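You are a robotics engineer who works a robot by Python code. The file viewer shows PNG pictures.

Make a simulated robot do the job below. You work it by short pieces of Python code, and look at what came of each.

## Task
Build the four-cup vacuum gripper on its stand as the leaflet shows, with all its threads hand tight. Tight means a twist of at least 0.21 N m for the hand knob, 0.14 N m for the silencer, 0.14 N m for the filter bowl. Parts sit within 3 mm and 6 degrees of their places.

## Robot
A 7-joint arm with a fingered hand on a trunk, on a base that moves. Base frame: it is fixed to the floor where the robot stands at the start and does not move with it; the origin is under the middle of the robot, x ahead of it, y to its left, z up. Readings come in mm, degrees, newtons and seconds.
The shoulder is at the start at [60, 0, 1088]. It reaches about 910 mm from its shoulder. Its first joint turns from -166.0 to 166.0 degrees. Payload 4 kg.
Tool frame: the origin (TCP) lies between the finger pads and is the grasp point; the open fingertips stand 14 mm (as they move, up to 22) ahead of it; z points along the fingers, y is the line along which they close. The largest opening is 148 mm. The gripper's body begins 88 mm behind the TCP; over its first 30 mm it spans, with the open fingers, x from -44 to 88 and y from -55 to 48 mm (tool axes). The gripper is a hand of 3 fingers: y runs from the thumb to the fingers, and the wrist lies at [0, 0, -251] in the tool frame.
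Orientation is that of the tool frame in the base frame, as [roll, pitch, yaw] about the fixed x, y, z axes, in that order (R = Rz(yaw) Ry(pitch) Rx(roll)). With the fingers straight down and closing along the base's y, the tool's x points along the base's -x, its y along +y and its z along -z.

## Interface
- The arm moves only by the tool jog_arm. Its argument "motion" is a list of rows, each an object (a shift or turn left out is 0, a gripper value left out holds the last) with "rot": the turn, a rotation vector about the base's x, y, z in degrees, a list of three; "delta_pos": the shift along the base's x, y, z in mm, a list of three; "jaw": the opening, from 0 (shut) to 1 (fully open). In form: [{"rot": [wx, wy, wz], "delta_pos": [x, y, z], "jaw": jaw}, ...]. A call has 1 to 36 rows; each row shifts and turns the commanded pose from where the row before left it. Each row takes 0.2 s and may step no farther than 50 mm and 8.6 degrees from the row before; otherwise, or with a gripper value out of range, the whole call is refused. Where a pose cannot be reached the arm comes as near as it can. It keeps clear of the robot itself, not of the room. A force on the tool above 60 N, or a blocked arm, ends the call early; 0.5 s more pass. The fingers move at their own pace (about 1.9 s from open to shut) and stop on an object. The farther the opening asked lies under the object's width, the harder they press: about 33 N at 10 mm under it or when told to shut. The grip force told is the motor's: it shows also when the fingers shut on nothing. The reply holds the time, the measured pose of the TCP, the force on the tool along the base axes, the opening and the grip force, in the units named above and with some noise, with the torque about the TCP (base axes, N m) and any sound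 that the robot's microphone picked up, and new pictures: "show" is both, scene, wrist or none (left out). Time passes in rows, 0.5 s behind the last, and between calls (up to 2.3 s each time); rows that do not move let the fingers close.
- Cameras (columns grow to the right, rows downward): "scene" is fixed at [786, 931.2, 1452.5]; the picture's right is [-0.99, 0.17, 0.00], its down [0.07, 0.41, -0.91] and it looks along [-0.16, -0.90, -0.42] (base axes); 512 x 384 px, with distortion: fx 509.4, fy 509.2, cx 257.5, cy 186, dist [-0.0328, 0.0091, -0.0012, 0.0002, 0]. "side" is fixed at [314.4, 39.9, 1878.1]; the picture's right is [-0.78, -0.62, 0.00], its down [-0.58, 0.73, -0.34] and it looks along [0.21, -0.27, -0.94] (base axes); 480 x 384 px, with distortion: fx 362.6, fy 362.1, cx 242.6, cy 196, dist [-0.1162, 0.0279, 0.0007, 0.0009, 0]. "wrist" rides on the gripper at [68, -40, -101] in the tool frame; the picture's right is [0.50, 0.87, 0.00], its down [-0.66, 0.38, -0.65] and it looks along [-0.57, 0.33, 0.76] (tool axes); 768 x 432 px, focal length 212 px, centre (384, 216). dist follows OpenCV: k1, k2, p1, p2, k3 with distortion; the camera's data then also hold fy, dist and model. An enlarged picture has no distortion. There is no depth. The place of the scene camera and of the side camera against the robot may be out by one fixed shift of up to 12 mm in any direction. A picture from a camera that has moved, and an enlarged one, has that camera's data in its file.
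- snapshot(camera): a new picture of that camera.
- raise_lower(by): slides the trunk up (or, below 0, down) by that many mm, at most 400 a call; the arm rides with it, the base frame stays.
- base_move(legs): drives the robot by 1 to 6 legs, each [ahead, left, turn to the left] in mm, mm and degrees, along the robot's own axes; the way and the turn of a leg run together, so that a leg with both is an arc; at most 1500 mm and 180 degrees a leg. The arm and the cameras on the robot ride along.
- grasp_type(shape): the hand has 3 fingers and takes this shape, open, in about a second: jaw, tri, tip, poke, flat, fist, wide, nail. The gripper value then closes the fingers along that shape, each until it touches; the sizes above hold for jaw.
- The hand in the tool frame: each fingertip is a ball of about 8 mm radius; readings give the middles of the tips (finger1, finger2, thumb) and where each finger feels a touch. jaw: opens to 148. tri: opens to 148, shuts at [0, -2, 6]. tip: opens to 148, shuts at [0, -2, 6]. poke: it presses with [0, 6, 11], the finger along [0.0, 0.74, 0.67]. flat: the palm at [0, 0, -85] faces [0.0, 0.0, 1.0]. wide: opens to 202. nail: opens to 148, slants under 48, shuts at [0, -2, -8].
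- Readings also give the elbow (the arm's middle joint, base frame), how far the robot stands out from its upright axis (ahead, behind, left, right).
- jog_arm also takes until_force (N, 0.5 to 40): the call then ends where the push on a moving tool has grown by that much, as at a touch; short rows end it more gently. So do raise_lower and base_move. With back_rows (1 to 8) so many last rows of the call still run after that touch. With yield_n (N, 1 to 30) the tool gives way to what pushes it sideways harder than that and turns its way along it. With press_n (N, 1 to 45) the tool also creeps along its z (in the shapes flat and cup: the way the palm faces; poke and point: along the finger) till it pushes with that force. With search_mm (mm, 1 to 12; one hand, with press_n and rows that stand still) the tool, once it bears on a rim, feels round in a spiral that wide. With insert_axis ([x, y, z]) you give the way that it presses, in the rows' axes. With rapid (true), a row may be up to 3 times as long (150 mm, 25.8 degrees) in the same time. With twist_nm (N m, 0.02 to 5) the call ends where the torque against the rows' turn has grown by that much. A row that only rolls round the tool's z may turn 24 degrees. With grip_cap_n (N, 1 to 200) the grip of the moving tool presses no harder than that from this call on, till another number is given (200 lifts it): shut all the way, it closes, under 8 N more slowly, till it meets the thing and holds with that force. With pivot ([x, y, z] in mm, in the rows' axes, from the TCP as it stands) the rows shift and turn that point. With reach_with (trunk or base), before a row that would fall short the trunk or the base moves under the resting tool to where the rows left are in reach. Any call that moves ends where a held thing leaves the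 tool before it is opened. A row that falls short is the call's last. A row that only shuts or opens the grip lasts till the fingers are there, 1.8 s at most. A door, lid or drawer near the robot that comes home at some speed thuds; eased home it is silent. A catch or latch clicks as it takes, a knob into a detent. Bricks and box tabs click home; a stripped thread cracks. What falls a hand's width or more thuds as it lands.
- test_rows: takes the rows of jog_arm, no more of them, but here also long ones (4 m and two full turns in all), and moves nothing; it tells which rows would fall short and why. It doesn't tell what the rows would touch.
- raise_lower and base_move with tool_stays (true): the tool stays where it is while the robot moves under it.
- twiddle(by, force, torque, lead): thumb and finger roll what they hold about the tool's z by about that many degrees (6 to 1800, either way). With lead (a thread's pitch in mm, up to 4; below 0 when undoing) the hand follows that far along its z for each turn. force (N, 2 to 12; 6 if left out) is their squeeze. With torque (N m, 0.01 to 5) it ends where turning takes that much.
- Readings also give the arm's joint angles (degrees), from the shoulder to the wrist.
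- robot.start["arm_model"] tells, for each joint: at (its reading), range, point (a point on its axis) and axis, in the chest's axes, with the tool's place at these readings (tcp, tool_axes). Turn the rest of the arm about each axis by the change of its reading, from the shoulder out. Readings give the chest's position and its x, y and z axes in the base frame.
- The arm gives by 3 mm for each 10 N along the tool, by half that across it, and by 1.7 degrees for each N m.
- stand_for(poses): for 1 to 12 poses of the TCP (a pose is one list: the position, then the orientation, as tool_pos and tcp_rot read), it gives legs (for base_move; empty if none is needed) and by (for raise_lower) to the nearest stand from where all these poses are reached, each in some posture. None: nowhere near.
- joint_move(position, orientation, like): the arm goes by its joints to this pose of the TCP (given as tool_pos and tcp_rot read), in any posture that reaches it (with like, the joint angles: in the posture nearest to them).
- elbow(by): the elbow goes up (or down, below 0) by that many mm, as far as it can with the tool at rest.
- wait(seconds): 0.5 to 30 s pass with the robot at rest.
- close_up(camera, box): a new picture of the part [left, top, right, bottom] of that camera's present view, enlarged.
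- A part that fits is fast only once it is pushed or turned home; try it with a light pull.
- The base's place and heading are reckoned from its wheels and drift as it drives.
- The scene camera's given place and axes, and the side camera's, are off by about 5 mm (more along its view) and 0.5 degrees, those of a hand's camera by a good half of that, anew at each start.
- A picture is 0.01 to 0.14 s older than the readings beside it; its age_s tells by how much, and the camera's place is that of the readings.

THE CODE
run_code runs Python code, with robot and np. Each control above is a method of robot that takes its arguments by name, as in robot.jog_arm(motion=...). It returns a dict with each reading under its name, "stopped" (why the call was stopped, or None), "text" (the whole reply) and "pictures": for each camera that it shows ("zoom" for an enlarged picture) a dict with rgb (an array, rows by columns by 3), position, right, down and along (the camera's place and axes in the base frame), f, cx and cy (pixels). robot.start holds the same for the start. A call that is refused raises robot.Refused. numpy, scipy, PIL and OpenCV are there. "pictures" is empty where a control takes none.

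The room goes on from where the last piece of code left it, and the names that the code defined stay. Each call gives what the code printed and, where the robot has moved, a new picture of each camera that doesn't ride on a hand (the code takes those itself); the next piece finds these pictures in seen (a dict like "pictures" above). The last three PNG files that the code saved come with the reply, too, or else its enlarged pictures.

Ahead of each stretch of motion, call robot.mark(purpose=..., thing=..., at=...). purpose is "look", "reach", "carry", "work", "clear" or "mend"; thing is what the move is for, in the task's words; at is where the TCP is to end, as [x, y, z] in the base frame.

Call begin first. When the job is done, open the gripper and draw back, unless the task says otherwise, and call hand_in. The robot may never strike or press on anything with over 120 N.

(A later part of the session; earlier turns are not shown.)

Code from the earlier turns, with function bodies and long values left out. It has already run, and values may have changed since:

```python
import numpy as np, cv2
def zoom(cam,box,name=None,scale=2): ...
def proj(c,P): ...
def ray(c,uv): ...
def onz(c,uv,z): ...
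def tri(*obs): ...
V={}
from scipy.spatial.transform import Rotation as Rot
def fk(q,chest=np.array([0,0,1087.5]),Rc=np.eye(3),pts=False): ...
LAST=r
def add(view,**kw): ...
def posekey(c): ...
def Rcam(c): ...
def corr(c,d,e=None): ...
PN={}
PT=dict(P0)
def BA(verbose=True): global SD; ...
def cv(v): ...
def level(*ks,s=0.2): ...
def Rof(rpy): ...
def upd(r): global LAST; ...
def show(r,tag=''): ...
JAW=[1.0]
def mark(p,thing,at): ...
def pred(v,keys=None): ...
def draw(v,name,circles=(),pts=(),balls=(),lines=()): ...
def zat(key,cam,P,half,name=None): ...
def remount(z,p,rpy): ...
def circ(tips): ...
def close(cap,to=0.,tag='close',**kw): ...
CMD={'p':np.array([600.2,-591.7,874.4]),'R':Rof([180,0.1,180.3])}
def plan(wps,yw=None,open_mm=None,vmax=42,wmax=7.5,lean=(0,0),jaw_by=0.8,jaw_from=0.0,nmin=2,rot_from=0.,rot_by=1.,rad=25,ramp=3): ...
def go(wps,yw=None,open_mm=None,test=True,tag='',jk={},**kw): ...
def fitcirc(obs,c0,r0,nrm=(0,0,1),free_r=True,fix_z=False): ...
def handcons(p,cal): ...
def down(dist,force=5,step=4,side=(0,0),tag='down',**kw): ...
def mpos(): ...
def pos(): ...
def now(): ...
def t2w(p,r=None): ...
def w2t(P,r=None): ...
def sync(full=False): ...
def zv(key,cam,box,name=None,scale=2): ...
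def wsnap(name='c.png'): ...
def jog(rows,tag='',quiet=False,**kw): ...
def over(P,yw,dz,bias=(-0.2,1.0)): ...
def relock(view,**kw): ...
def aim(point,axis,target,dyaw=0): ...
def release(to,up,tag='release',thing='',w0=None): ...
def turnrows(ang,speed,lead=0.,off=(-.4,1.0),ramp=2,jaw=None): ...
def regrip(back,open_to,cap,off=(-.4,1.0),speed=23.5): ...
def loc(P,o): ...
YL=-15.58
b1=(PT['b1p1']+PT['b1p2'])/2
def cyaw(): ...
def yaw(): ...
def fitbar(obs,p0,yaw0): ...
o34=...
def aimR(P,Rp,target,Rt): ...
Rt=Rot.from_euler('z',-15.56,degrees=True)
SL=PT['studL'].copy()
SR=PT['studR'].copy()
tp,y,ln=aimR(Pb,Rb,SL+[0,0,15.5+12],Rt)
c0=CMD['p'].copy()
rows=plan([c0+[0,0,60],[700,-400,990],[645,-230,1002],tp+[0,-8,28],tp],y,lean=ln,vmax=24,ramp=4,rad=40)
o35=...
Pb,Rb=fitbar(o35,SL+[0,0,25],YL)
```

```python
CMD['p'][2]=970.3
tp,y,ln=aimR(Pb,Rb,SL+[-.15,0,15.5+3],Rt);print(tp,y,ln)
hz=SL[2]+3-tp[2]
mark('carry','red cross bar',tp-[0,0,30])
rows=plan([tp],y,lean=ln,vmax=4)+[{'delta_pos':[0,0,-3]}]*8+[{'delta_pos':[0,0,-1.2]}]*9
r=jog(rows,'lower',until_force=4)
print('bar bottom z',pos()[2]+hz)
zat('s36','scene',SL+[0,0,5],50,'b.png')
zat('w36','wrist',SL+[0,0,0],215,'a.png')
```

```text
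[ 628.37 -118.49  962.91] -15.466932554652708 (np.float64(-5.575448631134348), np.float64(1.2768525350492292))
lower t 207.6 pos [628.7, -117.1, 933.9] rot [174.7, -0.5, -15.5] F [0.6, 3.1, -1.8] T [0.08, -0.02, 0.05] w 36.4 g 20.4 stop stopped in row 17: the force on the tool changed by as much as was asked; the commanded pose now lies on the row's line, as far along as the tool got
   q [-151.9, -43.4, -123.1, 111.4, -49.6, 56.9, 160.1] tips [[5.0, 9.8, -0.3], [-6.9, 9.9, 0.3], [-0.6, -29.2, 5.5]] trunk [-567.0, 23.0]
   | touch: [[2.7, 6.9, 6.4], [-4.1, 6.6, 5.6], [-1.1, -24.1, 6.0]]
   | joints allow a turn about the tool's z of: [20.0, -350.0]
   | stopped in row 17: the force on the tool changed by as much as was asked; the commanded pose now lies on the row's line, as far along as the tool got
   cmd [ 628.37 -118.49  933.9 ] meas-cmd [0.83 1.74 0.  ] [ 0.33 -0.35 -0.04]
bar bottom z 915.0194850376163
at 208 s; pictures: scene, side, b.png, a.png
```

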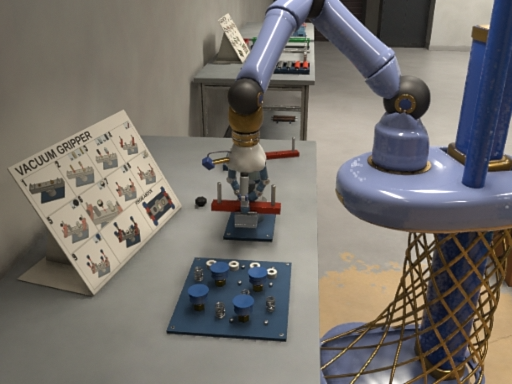

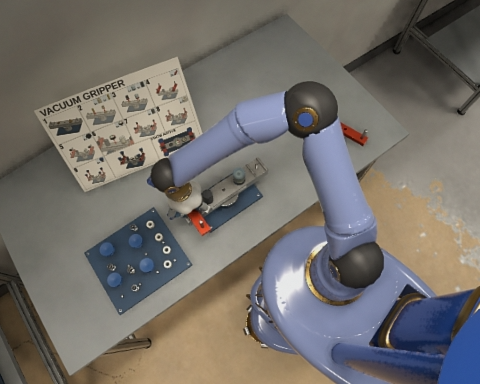

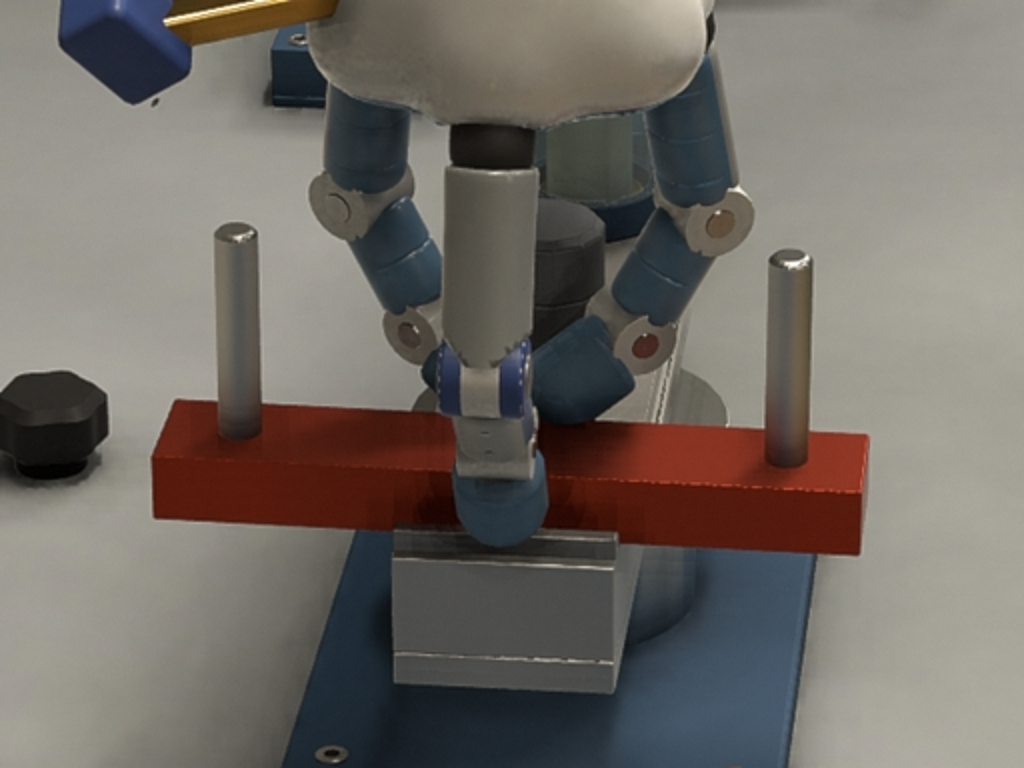

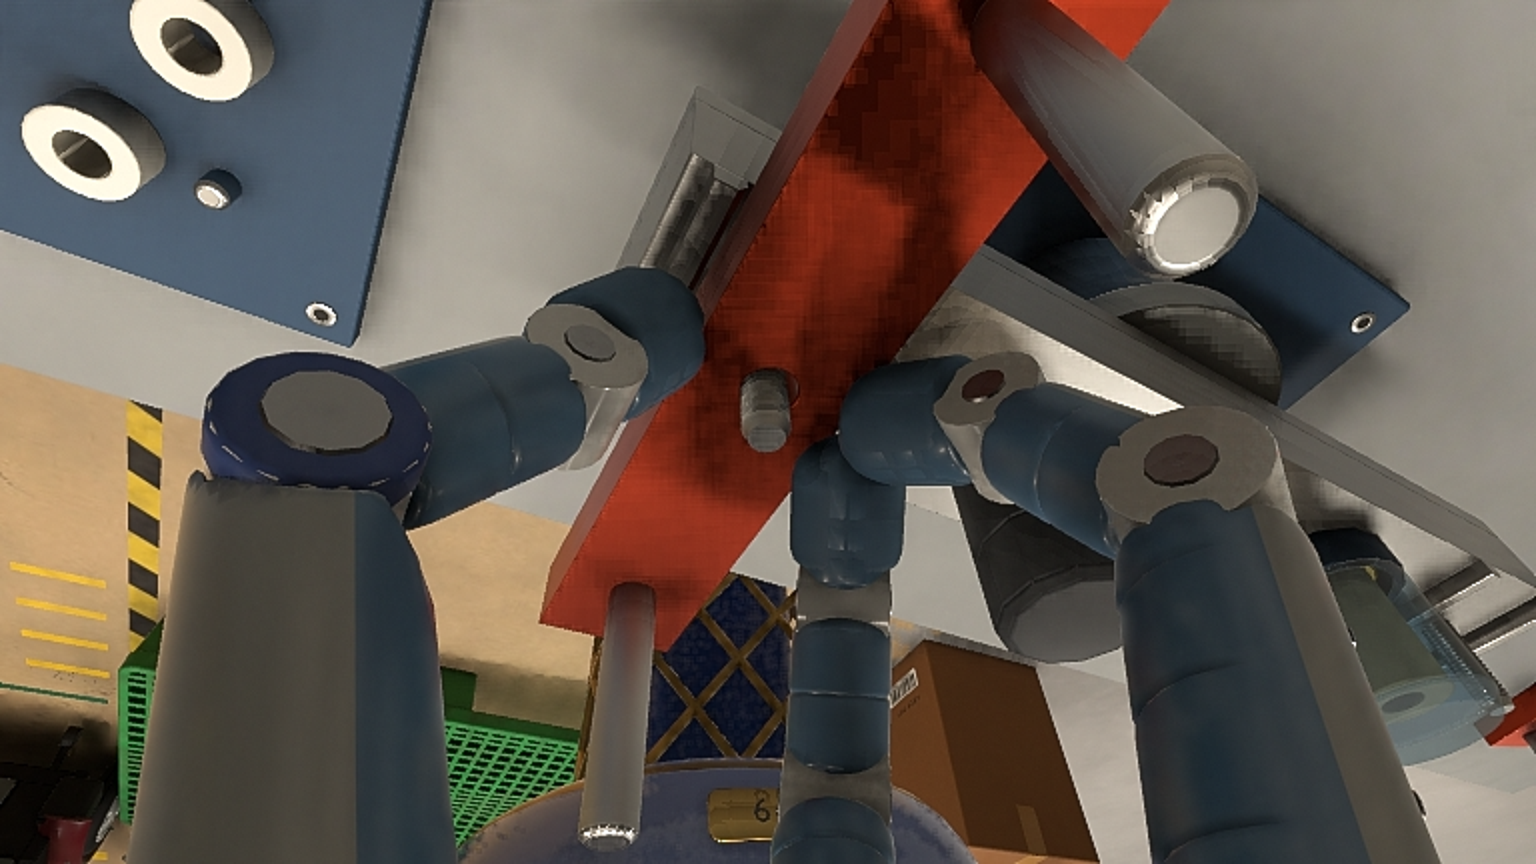

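```python
JAW[0]=36/148
mark('clear','red cross bar',CMD['p']+[0,0,70])
r=jog([{'jaw':54/148},{'jaw':54/148}],'open')
c0=CMD['p'].copy()
r=go([c0+[0,8,70]],None,None,vmax=20,lean=(0,0),test=False)
zat('s37','scene',SL+[0,0,5],50,'c.png')
Y2=184.72
b2=(PT['b2p1']+PT['b2p2'])/2;b2[2]=PT['b2h'][2];b2[:2]=(b2[:2]+PT['b2h'][:2])/2
h=over(b2,Y2,62,bias=(0,-7.6))
mark('reach','second red cross bar',h)
r=go([[610,-170,1020],[480,-560,990],h+[3,10,40],h],Y2,62,rot_by=.92,wmax=8.3)
if r:
    zat('w38','wrist',b2,190);draw('w38','a.png',pts=[PT[k] for k in ('b2h','b2p1','b2p2','knobB','blk_s3')])
    zat('s38','scene',b2+[0,0,30],50);draw('s38','b.png',pts=[PT[k] for k in ('b2h','b2p1','b2p2')]+[t2w(t) for t in LAST['fingertips']])
```

```text
open t 208.8 pos [627.1, -117.6, 934.3] rot [174.6, -0.4, -15.7] F [-0.3, 1.0, 1.0] T [0.03, 0.02, 0.01] w 53.3 g 0.1 stop None
   q [-152.0, -43.5, -123.2, 111.4, -49.7, 57.0, 160.2] tips [[31.1, 18.2, 6.6], [-30.9, 18.2, 5.7], [-0.5, -34.8, 5.7]] trunk [-567.0, 23.0]
   | mean force: [0.44, 1.67, -0.06]
   | joints allow a turn about the tool's z of: [20.0, -350.0]
   cmd [ 628.37 -118.49  933.9 ] meas-cmd [-0.77  1.24  0.4 ] [ 0.26 -0.22 -0.24]
 t 210.2 pos [628.5, -110.9, 1002.9] rot [-179.8, 0.1, -15.4] F [-0.7, 0.2, 0.0] T [0.02, -0.01, -0.01] w 52.9 g 0.0 stop None
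   q [-142.5, -37.6, -112.9, 110.0, -40.0, 60.3, 152.3] tips [[30.9, 17.0, 6.4], [-29.9, 18.0, 6.1], [-0.5, -34.8, 5.7]] trunk [-567.0, 23.0]
   | joints allow a turn about the tool's z of: [40.0, -340.0]
   cmd [ 628.37 -110.49 1003.9 ] meas-cmd [ 0.63 -0.06 -1.  ] [0.22 0.04 0.05]
 t 216.7 pos [444.0, -649.1, 901.9] rot [-180.0, -0.1, -175.5] F [-0.5, -0.5, 0.2] T [0.0, 0.01, -0.01] w 59.7 g 0.0 stop None
   q [-73.3, -69.3, -107.1, 95.4, -70.1, 72.1, -112.4] tips [[33.0, 19.0, 5.7], [-34.5, 18.5, 5.5], [-0.7, -38.1, 5.8]] trunk [-567.0, 23.0]
   | joints allow a turn about the tool's z of: [300.0, -60.0]
   cmd [ 445.61 -650.53  900.41] meas-cmd [-1.11  1.78  1.49] [-0.01  0.1  -0.22]
at 217 s; pictures: scene, side, c.png, a.png, b.png
```

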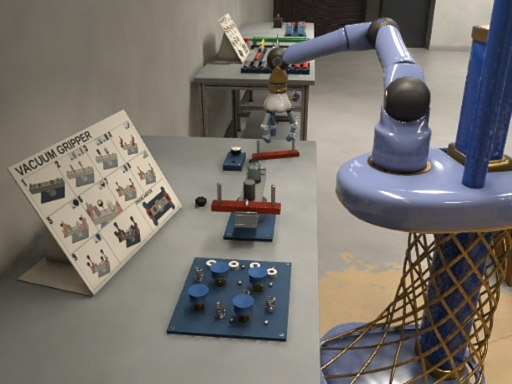

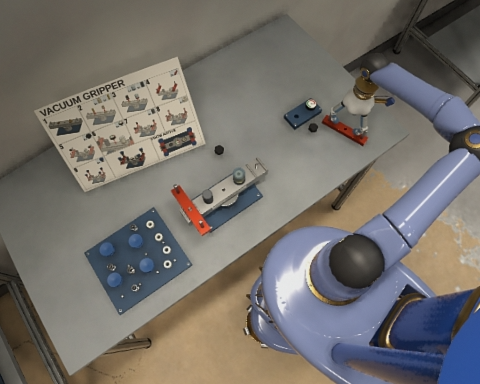

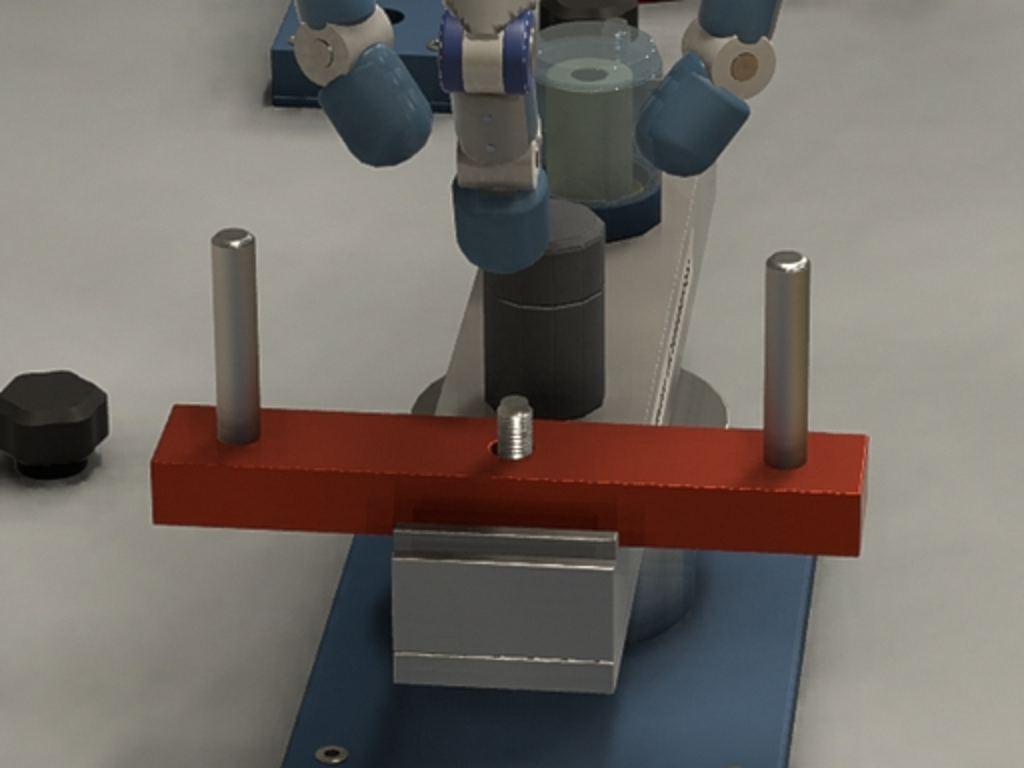

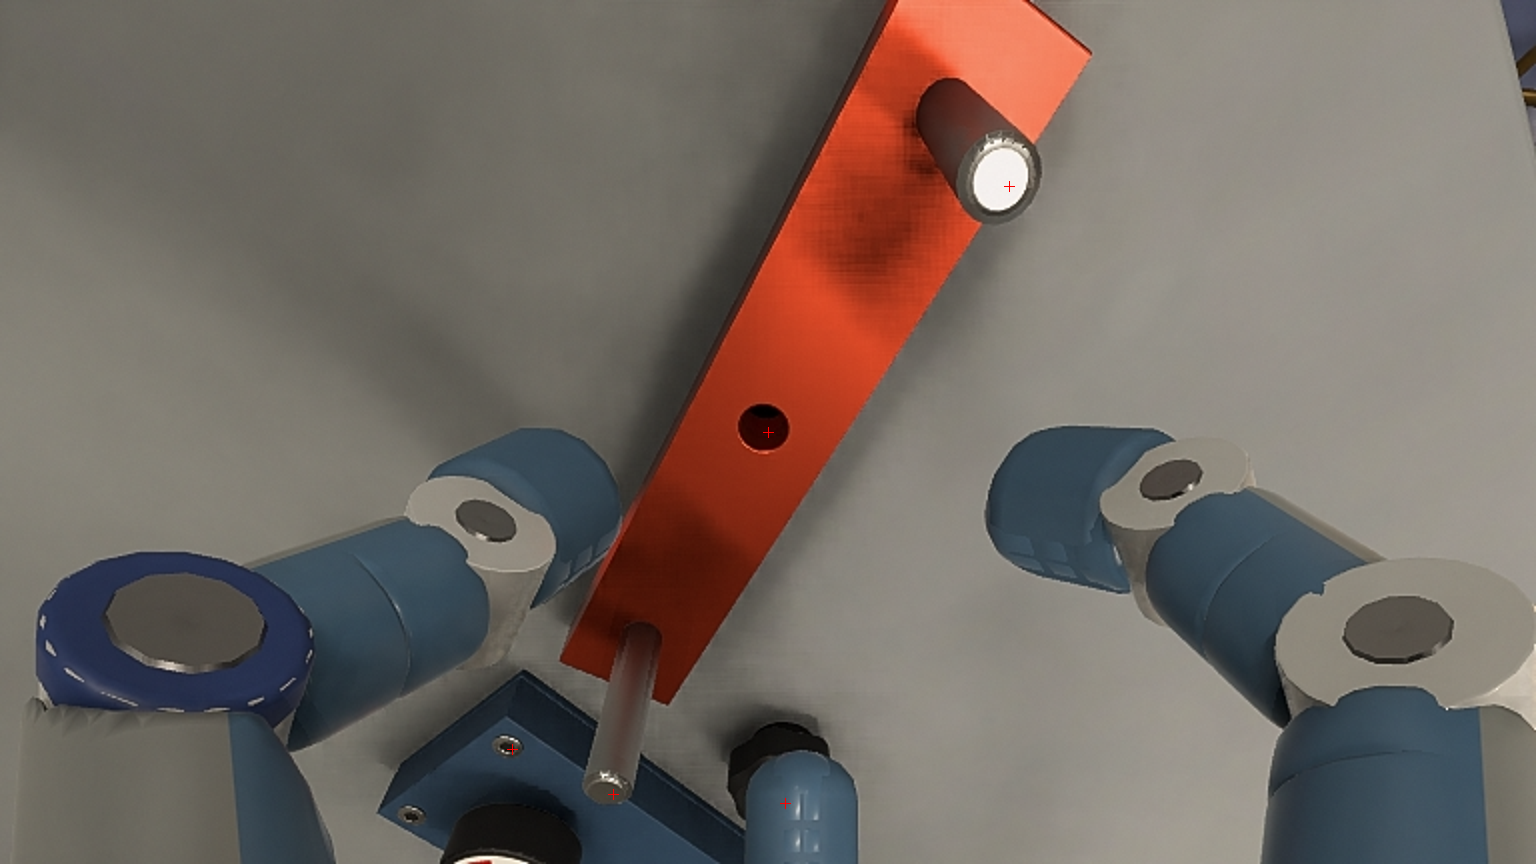

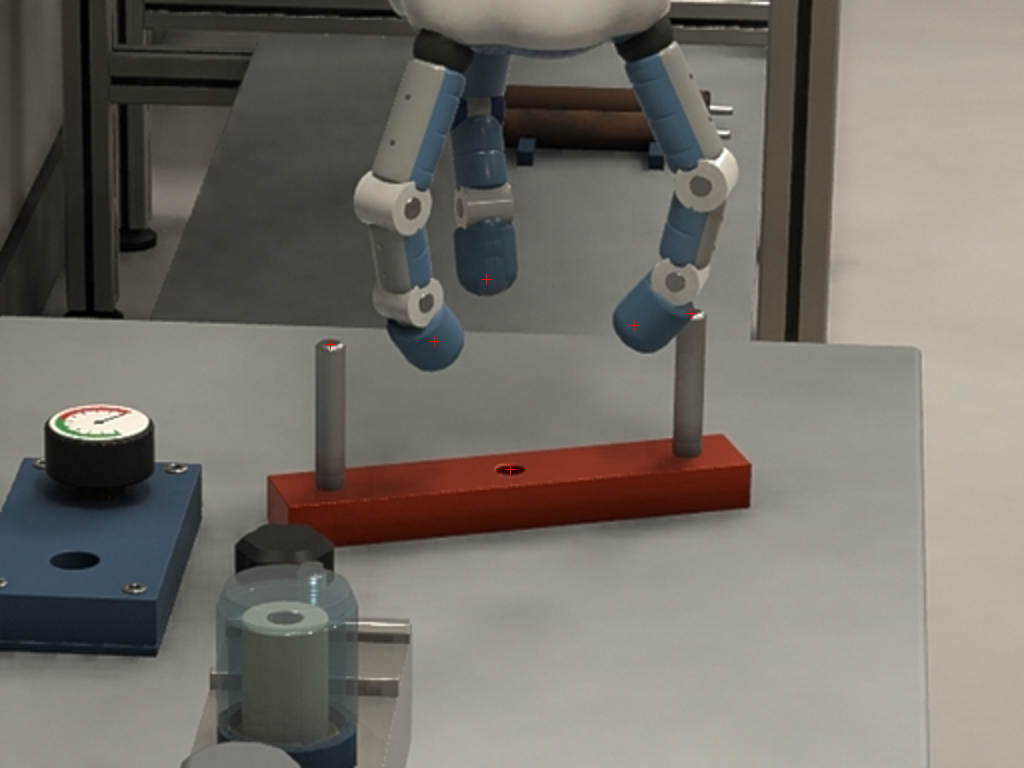

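```python
sh=relock('w38',b2h=(763,428),b2p2=(1000,179),b2p1=(607,792),blk_s3=(507,745))
CMD['p']=pos()+sh
g=over(b2,Y2,0,bias=(0,-7.8));g[2]=838.6
mark('reach','second red cross bar',g)
r=go([g],Y2,58,vmax=18)
r=jog([{'jaw':0.}]*5,'close',grip_cap_n=20)
zat('w39','wrist',b2,150,'a.png');zat('s39','scene',b2+[0,0,20],45,'b.png')
```

```text
relock shift [-0.1   1.16  0.18] res [-0.13 -0.02  0.1   0.04  0.08 -0.24  0.01  0.26]
 t 218.4 pos [446.5, -651.1, 839.2] rot [-180.0, -0.1, -175.5] F [-0.2, -0.4, -0.2] T [-0.02, 0.01, 0.02] w 56.9 g 0.0 stop None
   q [-76.6, -72.1, -115.5, 94.5, -72.4, 64.4, -111.7] tips [[31.9, 17.8, 5.5], [-31.8, 18.4, 5.7], [0.1, -36.7, 5.7]] trunk [-567.0, 23.0]
   | joints allow a turn about the tool's z of: [300.0, -60.0]
   cmd [ 445.6  -650.33  838.6 ] meas-cmd [ 1.4  -0.42  0.6 ] [-0.01  0.1  -0.22]
close t 220.8 pos [446.3, -650.2, 838.7] rot [-180.0, -0.1, -175.5] F [-0.1, 0.2, -0.2] T [0.02, 0.02, -0.01] w 33.5 g 19.9 stop None
   q [-76.7, -72.1, -115.5, 94.4, -72.4, 64.3, -111.7] tips [[8.0, 12.3, -0.3], [-5.8, 11.5, 1.3], [0.3, -27.3, 6.3]] trunk [-567.0, 23.0]
   | mean force: [0.1, 0.2, 0.09]
   | touch: [[6.5, 7.2, 3.2], [-5.1, 6.9, 3.6], [0.6, -22.8, 6.4]]
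   | joints allow a turn about the tool's z of: [300.0, -60.0]
   cmd [ 445.6  -650.33  838.6 ] meas-cmd [1.2  0.48 0.1 ] [-0.01  0.1  -0.22]
at 221 s; pictures: scene, side, a.png, b.png
```

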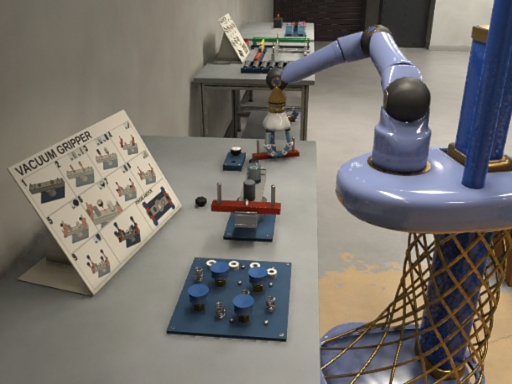

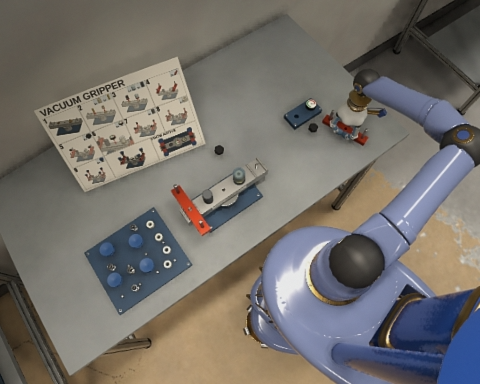

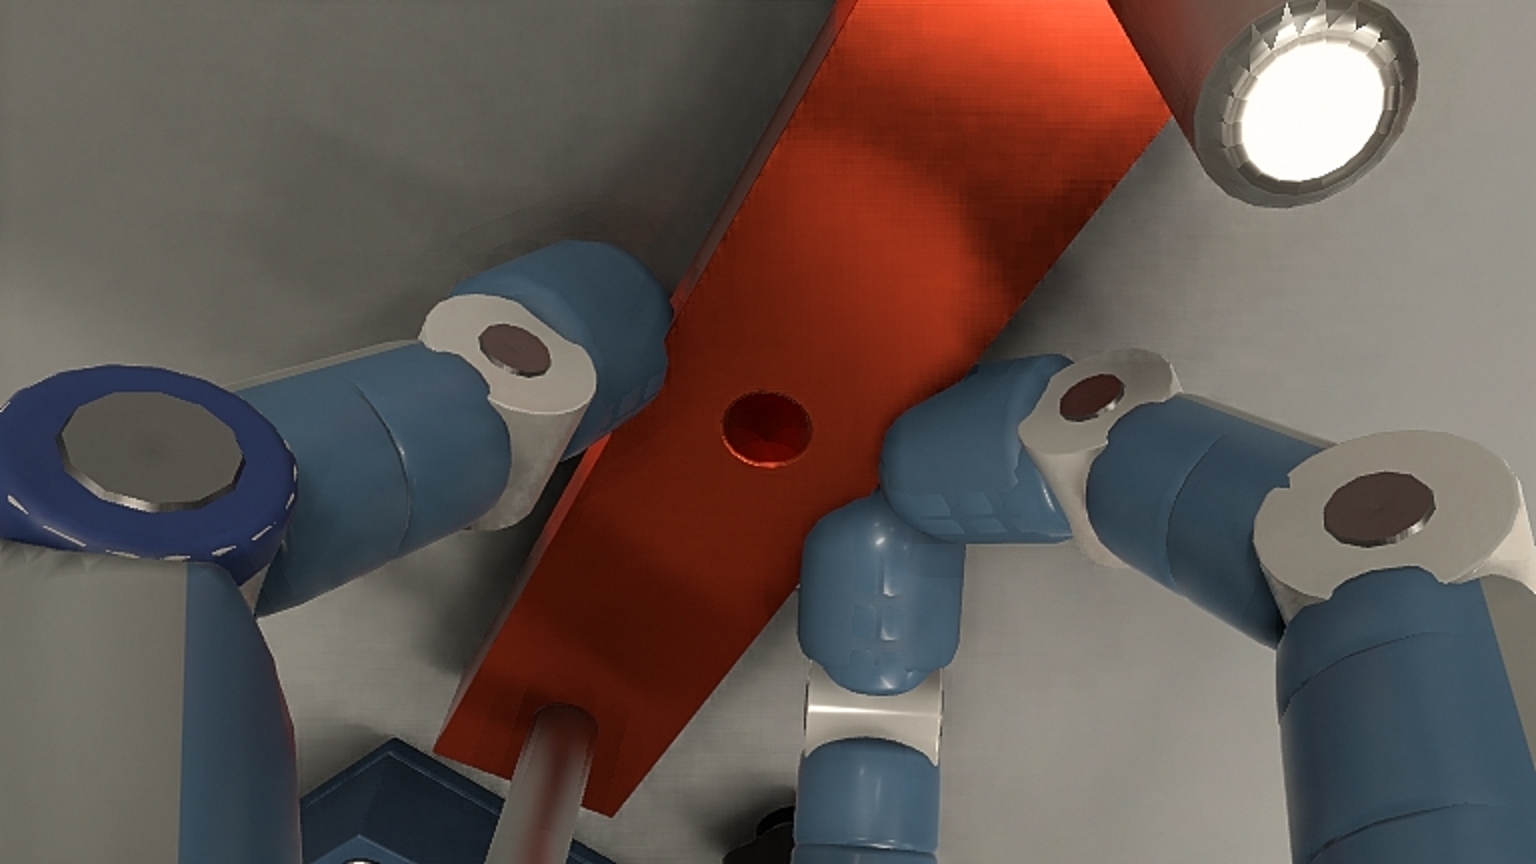

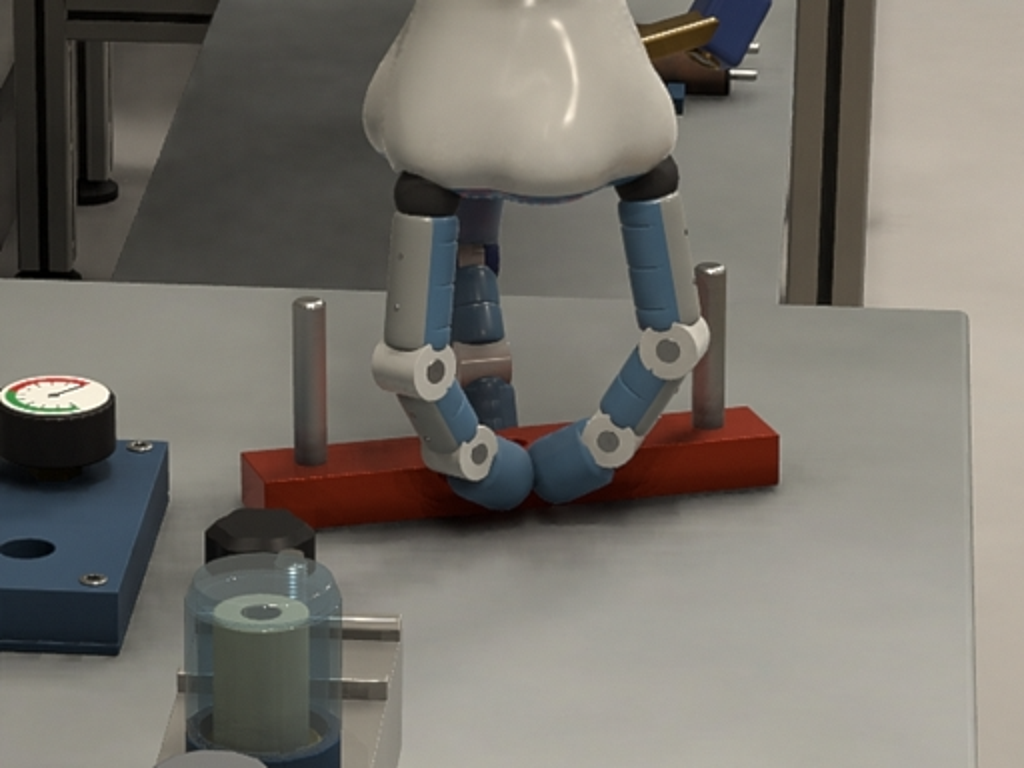

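```python
tp=over(SR,164.44,12+15.5+1.5,bias=(0,-8.5))
mark('carry','second red cross bar',tp)
c0=CMD['p'].copy()
r=jog([{'delta_pos':[0,0,d]} for d in (3,6,10,10)],'lift')
if r['ft_force'][2]<-1 and min(t[2] for t in r['fingertips'])>-2.5:
    r=go([c0+[0,0,75],[510,-480,975],tp+[-7,-25,18],tp],164.44,vmax=24,ramp=4,rad=40,rot_from=.1)
zat('s40','scene',t2w([0,-8,0]),50,'b.png')
zat('w40','wrist',t2w([0,-8,0]),215,'a.png')
zat('d40','side',t2w([0,-8,0]),45,'c.png')
```

```text
lift t 222.0 pos [446.6, -651.5, 868.0] rot [-180.0, -0.1, -175.5] F [-0.3, 0.0, -2.0] T [0.04, -0.01, -0.01] w 32.9 g 19.6 stop None
   q [-75.8, -69.5, -113.0, 94.7, -69.8, 66.8, -112.6] tips [[7.9, 12.1, 1.0], [-5.8, 11.5, 1.3], [0.3, -27.3, 6.3]] trunk [-567.0, 23.0]
   | touch: [[6.4, 7.0, 2.8], [-5.0, 6.8, 3.1], [0.6, -23.3, 5.6]]
   | joints allow a turn about the tool's z of: [300.0, -60.0]
   cmd [ 445.6  -650.33  867.6 ] meas-cmd [ 1.5  -0.82  0.4 ] [-0.01  0.1  -0.22]
 t 226.5 pos [573.0, -321.5, 970.3] rot [-179.5, 0.0, 164.7] F [0.1, -0.7, -2.1] T [0.02, -0.03, -0.04] w 32.9 g 19.8 stop None
   q [-102.6, -44.5, -102.3, 121.8, -52.7, 60.2, -46.0] tips [[7.1, 12.4, 0.7], [-4.6, 12.0, 1.2], [0.3, -27.3, 6.3]] trunk [-567.0, 23.0]
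   | touch: [[5.9, 6.9, 3.4], [-4.5, 7.1, 4.0], [-0.4, -24.2, 6.0]]
   | joints allow a turn about the tool's z of: [250.0, -140.0]
   cmd [ 571.8  -321.43  970.13] meas-cmd [1.7  0.28 0.17] [-0.48  0.13  0.26]
at 227 s; pictures: scene, side, b.png, a.png, c.png
```

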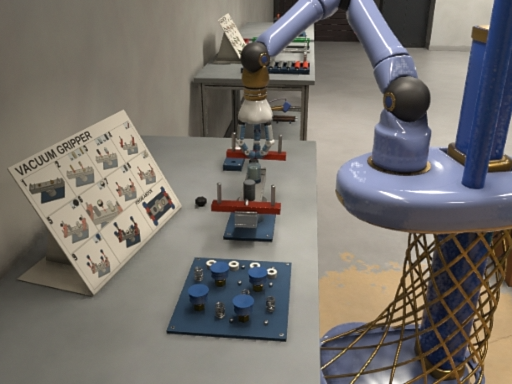

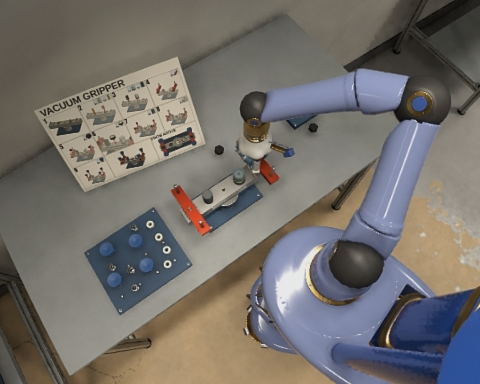

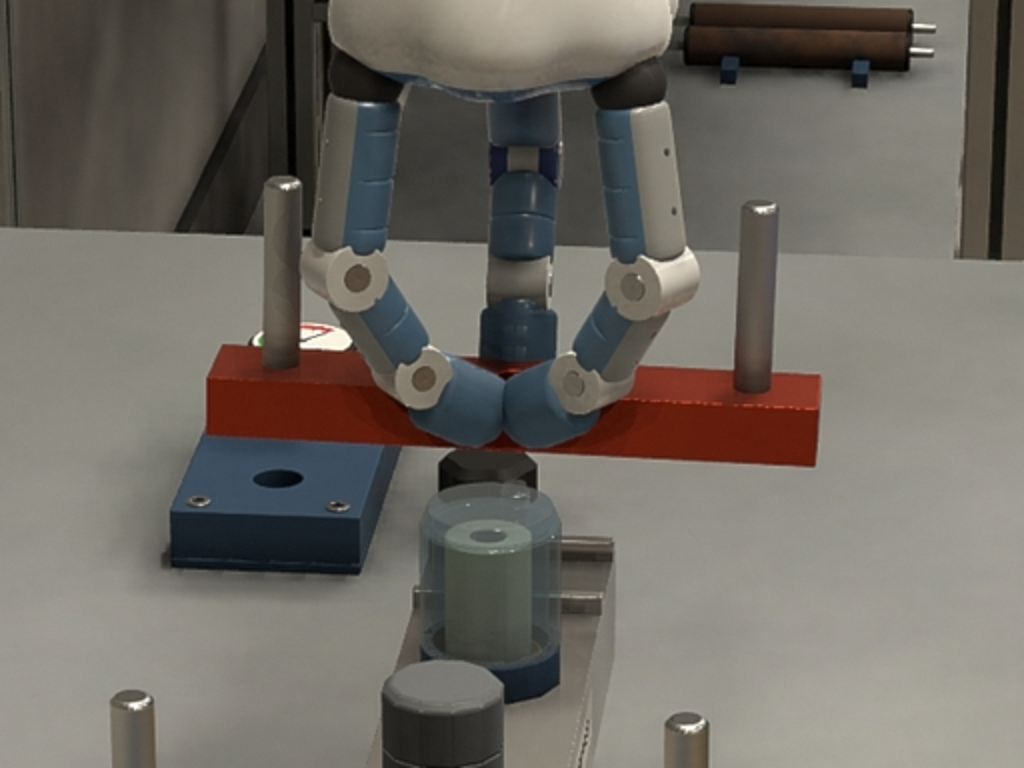

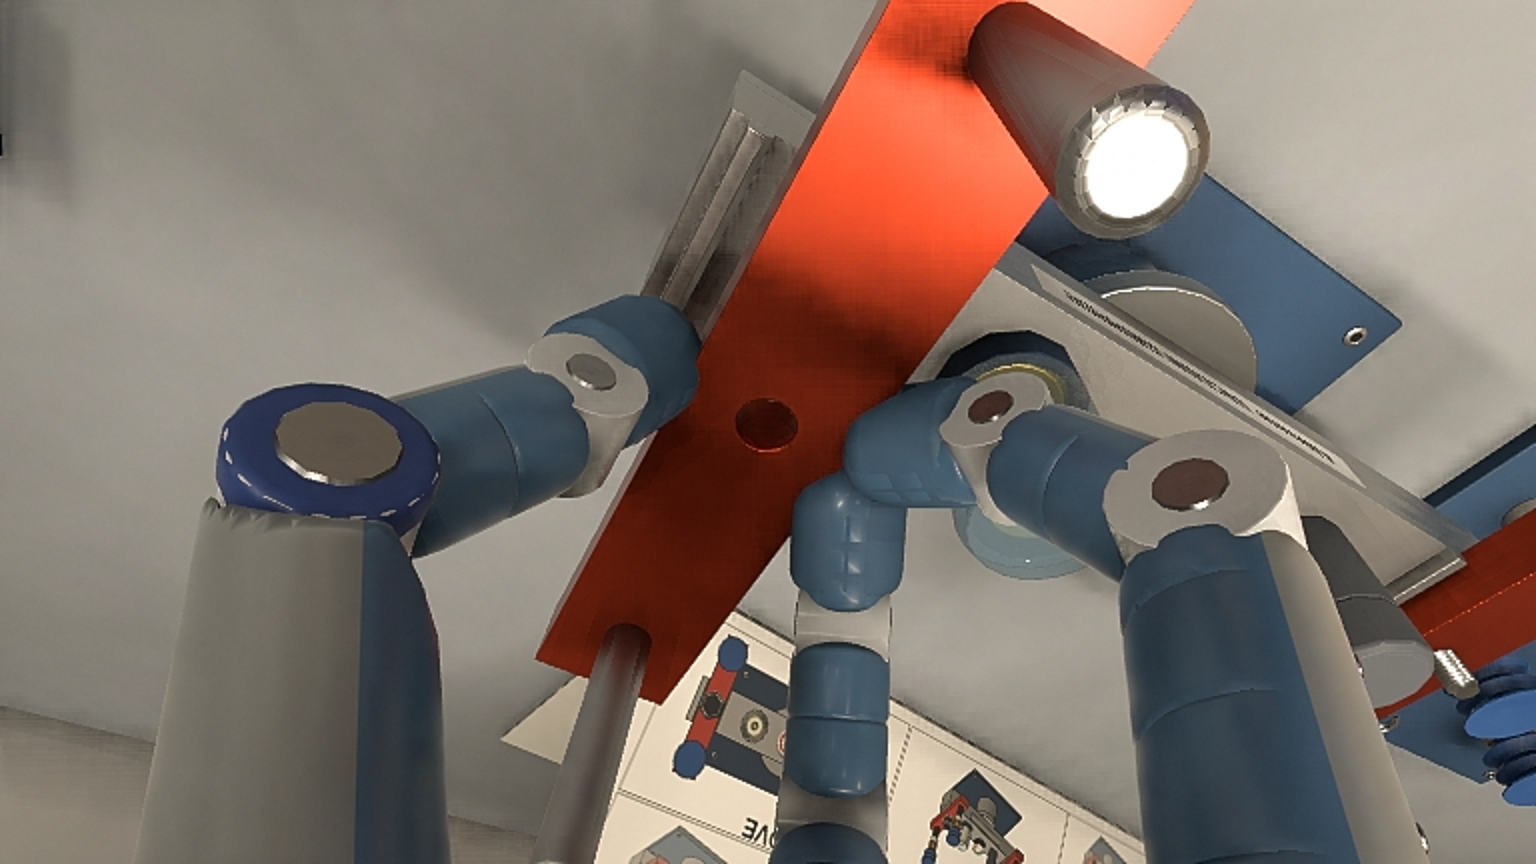

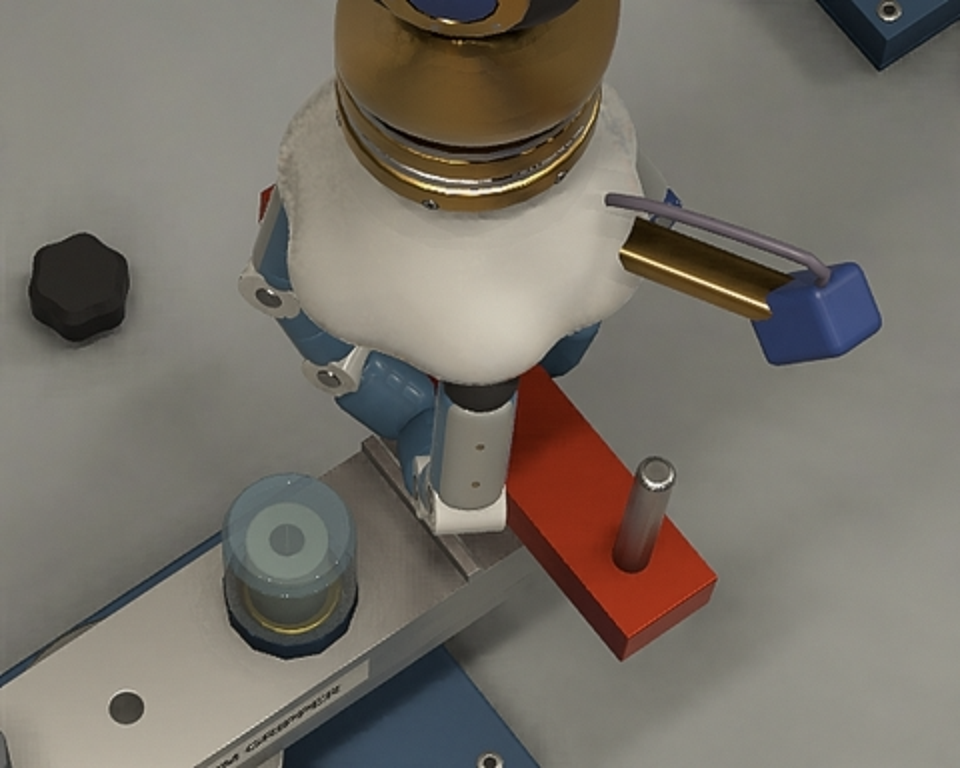

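```python
pred('w40',['st_scr2','studL']);pred('s40',['studR']);pred('d40',['st_scr1','ghole'])
sh=relock('w40',st_scr2=(1354,336),studL=(1463,689))
o40={'w40':{'h':(767,425),'p-':(1136,165),'+Rt':(535,658),'+Lt':(662,703)},
's40':{'p+':(283,181),'p-':(760,205),'-Lt':(820,409),'-Lb':(816,464),'-Rt':(822,375),'+Rt':(221,345),'+Lt':(207,380),'+Lb':(208,435)},
'd40':{'p-':(657,471),'-Lt':(626,637),'-Rt':(717,578),'-Lb':(622,661)}}
Pb,Rb=fitbar(o40,SR+[0,0,25],YL);print(w2t(Pb));print('hole bottom',Pb+Rb.apply([0,0,-15.5]),SR)
fitbar({'w40':o40['w40']},SR+[0,0,25],YL);fitbar({k:o40[k] for k in('s40','d40')},SR+[0,0,25],YL);
```

```text
w40 st_scr2 [1353.  339.]
w40 studL [1460.  692.]
s40 studR [515. 486.]
d40 st_scr1 [489. 763.]
d40 ghole [126. 707.]
relock shift [ 0.79 -0.24  0.32] res [ 0.13 -0.03 -0.14  0.08]
bar [ 568.9  -330.2   971.77    3.33   -1.13  -14.52] rms 0.3344186269126088 max 0.7201626276703043
[ 0.95 -9.45 -1.5 ]
hole bottom [ 569.42 -329.4   956.3 ] [ 569.52 -329.62  941.13]
bar [ 568.26 -330.13  972.15    3.39   -0.98  -14.53] rms 0.11509632520929197 max 0.20211105778823882
bar [ 569.11 -329.99  971.91    3.5    -1.25  -14.28] rms 0.31675825074802644 max 0.7321495906467324
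at 227 s; pictures: none, as the robot has not moved
```

```python
tp,y,ln=aimR(Pb,Rb,SR+[0,0,15.5+3],Rt);print(tp,y,ln)
hz=SR[2]+3-tp[2]
mark('carry','second red cross bar',tp-[0,0,30])
rows=plan([tp],y,lean=ln,vmax=4)+[{'delta_pos':[0,0,-3]}]*8+[{'delta_pos':[0,0,-1.2]}]*9
r=jog(rows,'lower',until_force=4)
print('bar bottom z',pos()[2]+hz)
zat('s41','scene',SR+[0,0,5],50,'b.png')
zat('w41','wrist',SR+[0,0,0],215,'a.png')
zat('d41','side',SR+[0,0,-10],45,'c.png')
```

```text
[ 572.51 -321.02  957.43] 163.33638242175263 (np.float64(-2.9059399634425036), np.float64(1.9854370209396077))
lower t 231.2 pos [573.5, -322.3, 929.8] rot [-176.5, -0.9, 163.2] F [0.2, 2.0, -1.3] T [0.08, 0.01, 0.03] w 32.4 g 19.8 stop stopped in row 21: the force on the tool changed by as much as was asked; the commanded pose now lies on the row's line, as far along as the tool got
   q [-109.8, -46.7, -110.3, 122.6, -58.9, 57.6, -38.9] tips [[8.4, 10.6, 0.7], [-5.2, 11.0, 0.8], [-0.5, -29.2, 6.0]] trunk [-565.0, 25.0]
   | touch: [[7.0, 6.9, 3.7], [-3.4, 6.4, 4.0], [0.0, -24.2, 6.2]]
   | joints allow a turn about the tool's z of: [230.0, -140.0]
   | stopped in row 21: the force on the tool changed by as much as was asked; the commanded pose now lies on the row's line, as far along as the tool got
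   cmd [ 572.51 -321.02  929.8 ] meas-cmd [ 1.49 -0.93  0.  ] [-0.19 -0.12 -0.1 ]
bar bottom z 916.4993269728402
at 231 s; pictures: scene, side, b.png, a.png, c.png
```

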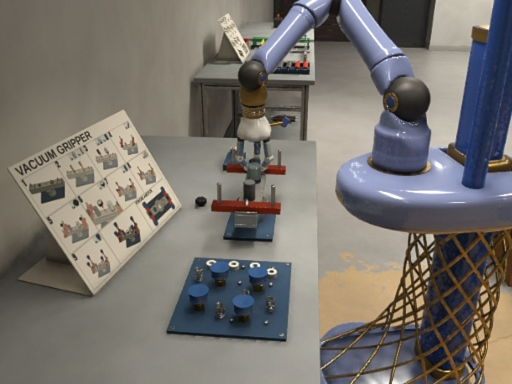

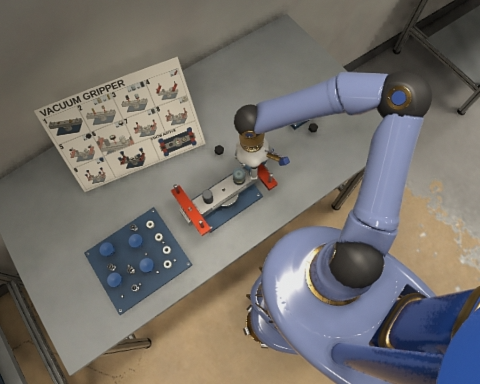

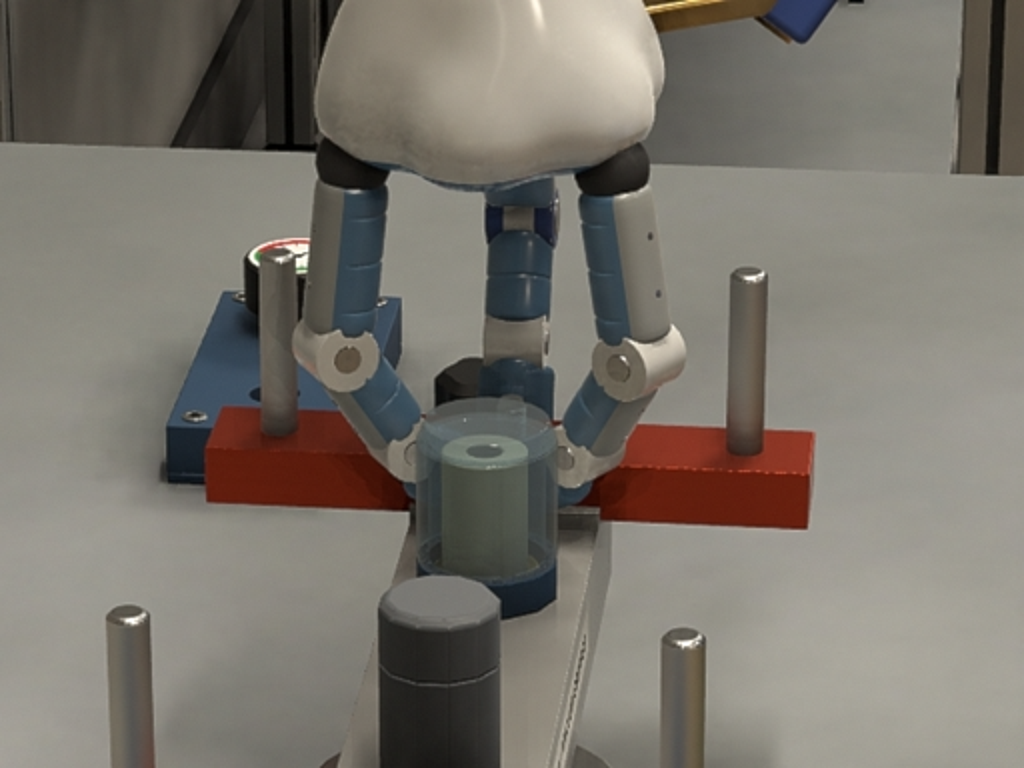

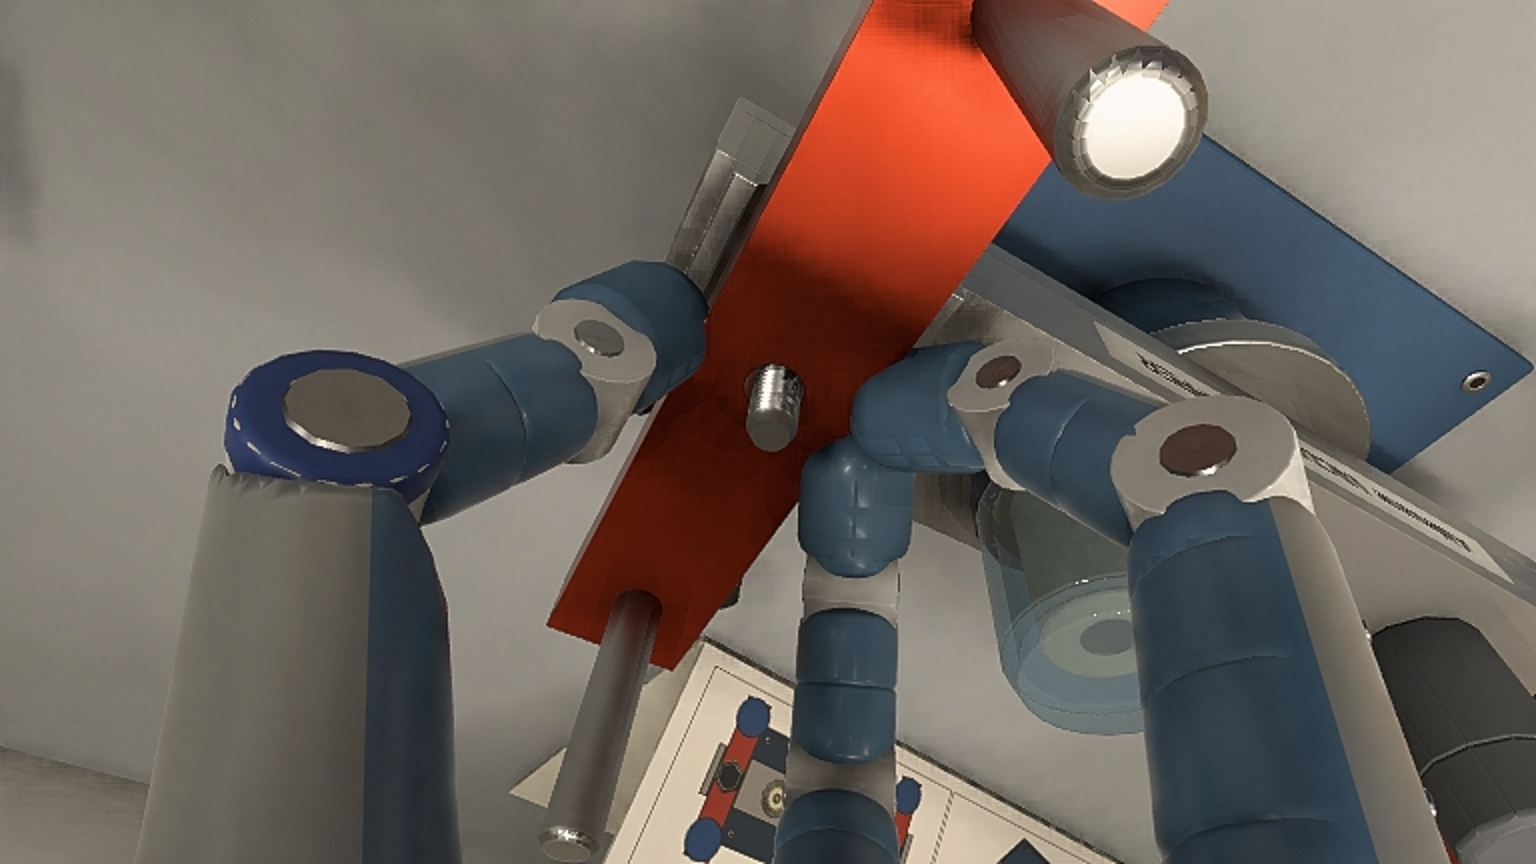

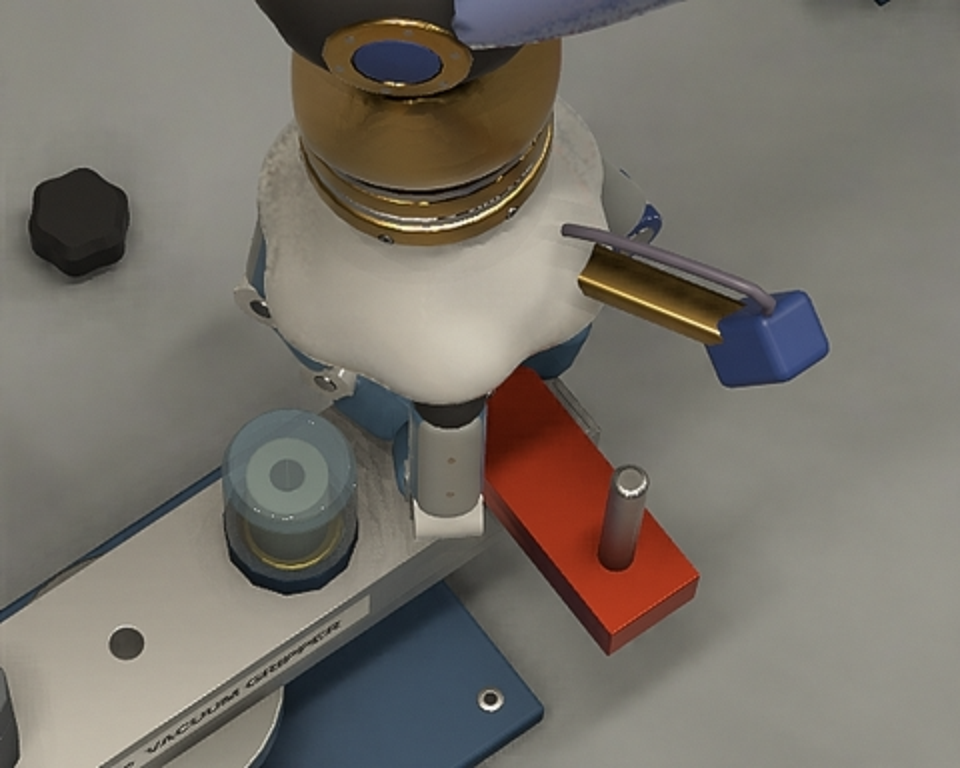

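```python
def phase(v,pts,z,n=6):
    P=np.array([onz(cv(v),p,z) for p in pts]);c=P.mean(0);a=np.arctan2(P[:,1]-c[1],P[:,0]-c[0])
    ph=np.degrees(np.angle(np.exp(1j*n*a).sum())/n);print('centre',c,'r',np.linalg.norm(P-c,axis=1),'phase',ph%(360/n));return c,ph%(360/n)
kB,phB=phase('w2a',[(797,184),(872,203),(885,296),(820,371),(745,351),(730,258)],844.4)
JAW[0]=33/148
mark('clear','second red cross bar',CMD['p']+[0,0,70])
r=jog([{'jaw':50/148},{'jaw':50/148}],'open')
c0=CMD['p'].copy()
r=go([c0+[-2,-6,66]],None,None,vmax=20,lean=(0,0),test=False)
zat('s42','scene',SR+[0,0,5],50,'b.png');zat('w42','wrist',SR+[0,0,-10],200,'a.png');zat('d42','side',PT['knobA'],20,'c.png')
```

```text
centre [ 532.63 -595.    844.4 ] r [12.75 13.39 13.24 13.5  13.82 13.3 ] phase 47.00138526737457
open t 232.9 pos [574.1, -322.3, 933.5] rot [-176.6, -1.0, 162.9] F [2.5, 0.4, 7.3] T [0.15, 0.11, -0.04] w 50.5 g 0.0 stop None
   q [-109.6, -46.7, -110.1, 122.2, -58.5, 58.0, -39.3] tips [[27.1, 15.4, 4.5], [-30.2, 17.0, 6.4], [-0.3, -32.5, 6.1]] trunk [-565.0, 25.0]
   | mean force: [0.82, 0.91, 2.53]
   | touch: [[27.8, 13.3, 14.1], -, -]
   | joints allow a turn about the tool's z of: [230.0, -140.0]
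   cmd [ 572.51 -321.02  929.8 ] meas-cmd [ 2.09 -0.93  3.7 ] [-0.06 -0.05 -0.4 ]
 t 234.6 pos [570.0, -329.9, 996.1] rot [-179.6, 0.0, 163.3] F [0.5, 0.5, -0.1] T [-0.03, -0.02, 0.0] w 50.6 g 0.0 stop None
   q [-99.2, -42.9, -98.5, 120.3, -49.3, 63.2, -47.9] tips [[29.0, 16.7, 5.4], [-29.0, 16.7, 6.0], [-0.3, -32.5, 6.1]] trunk [-565.0, 25.0]
   | joints allow a turn about the tool's z of: [250.0, -140.0]
   cmd [ 570.51 -327.02  995.8 ] meas-cmd [-0.01 -2.53  0.3 ] [-0.38  0.11 -0.01]
at 235 s; pictures: scene, side, b.png, a.png, c.png
```

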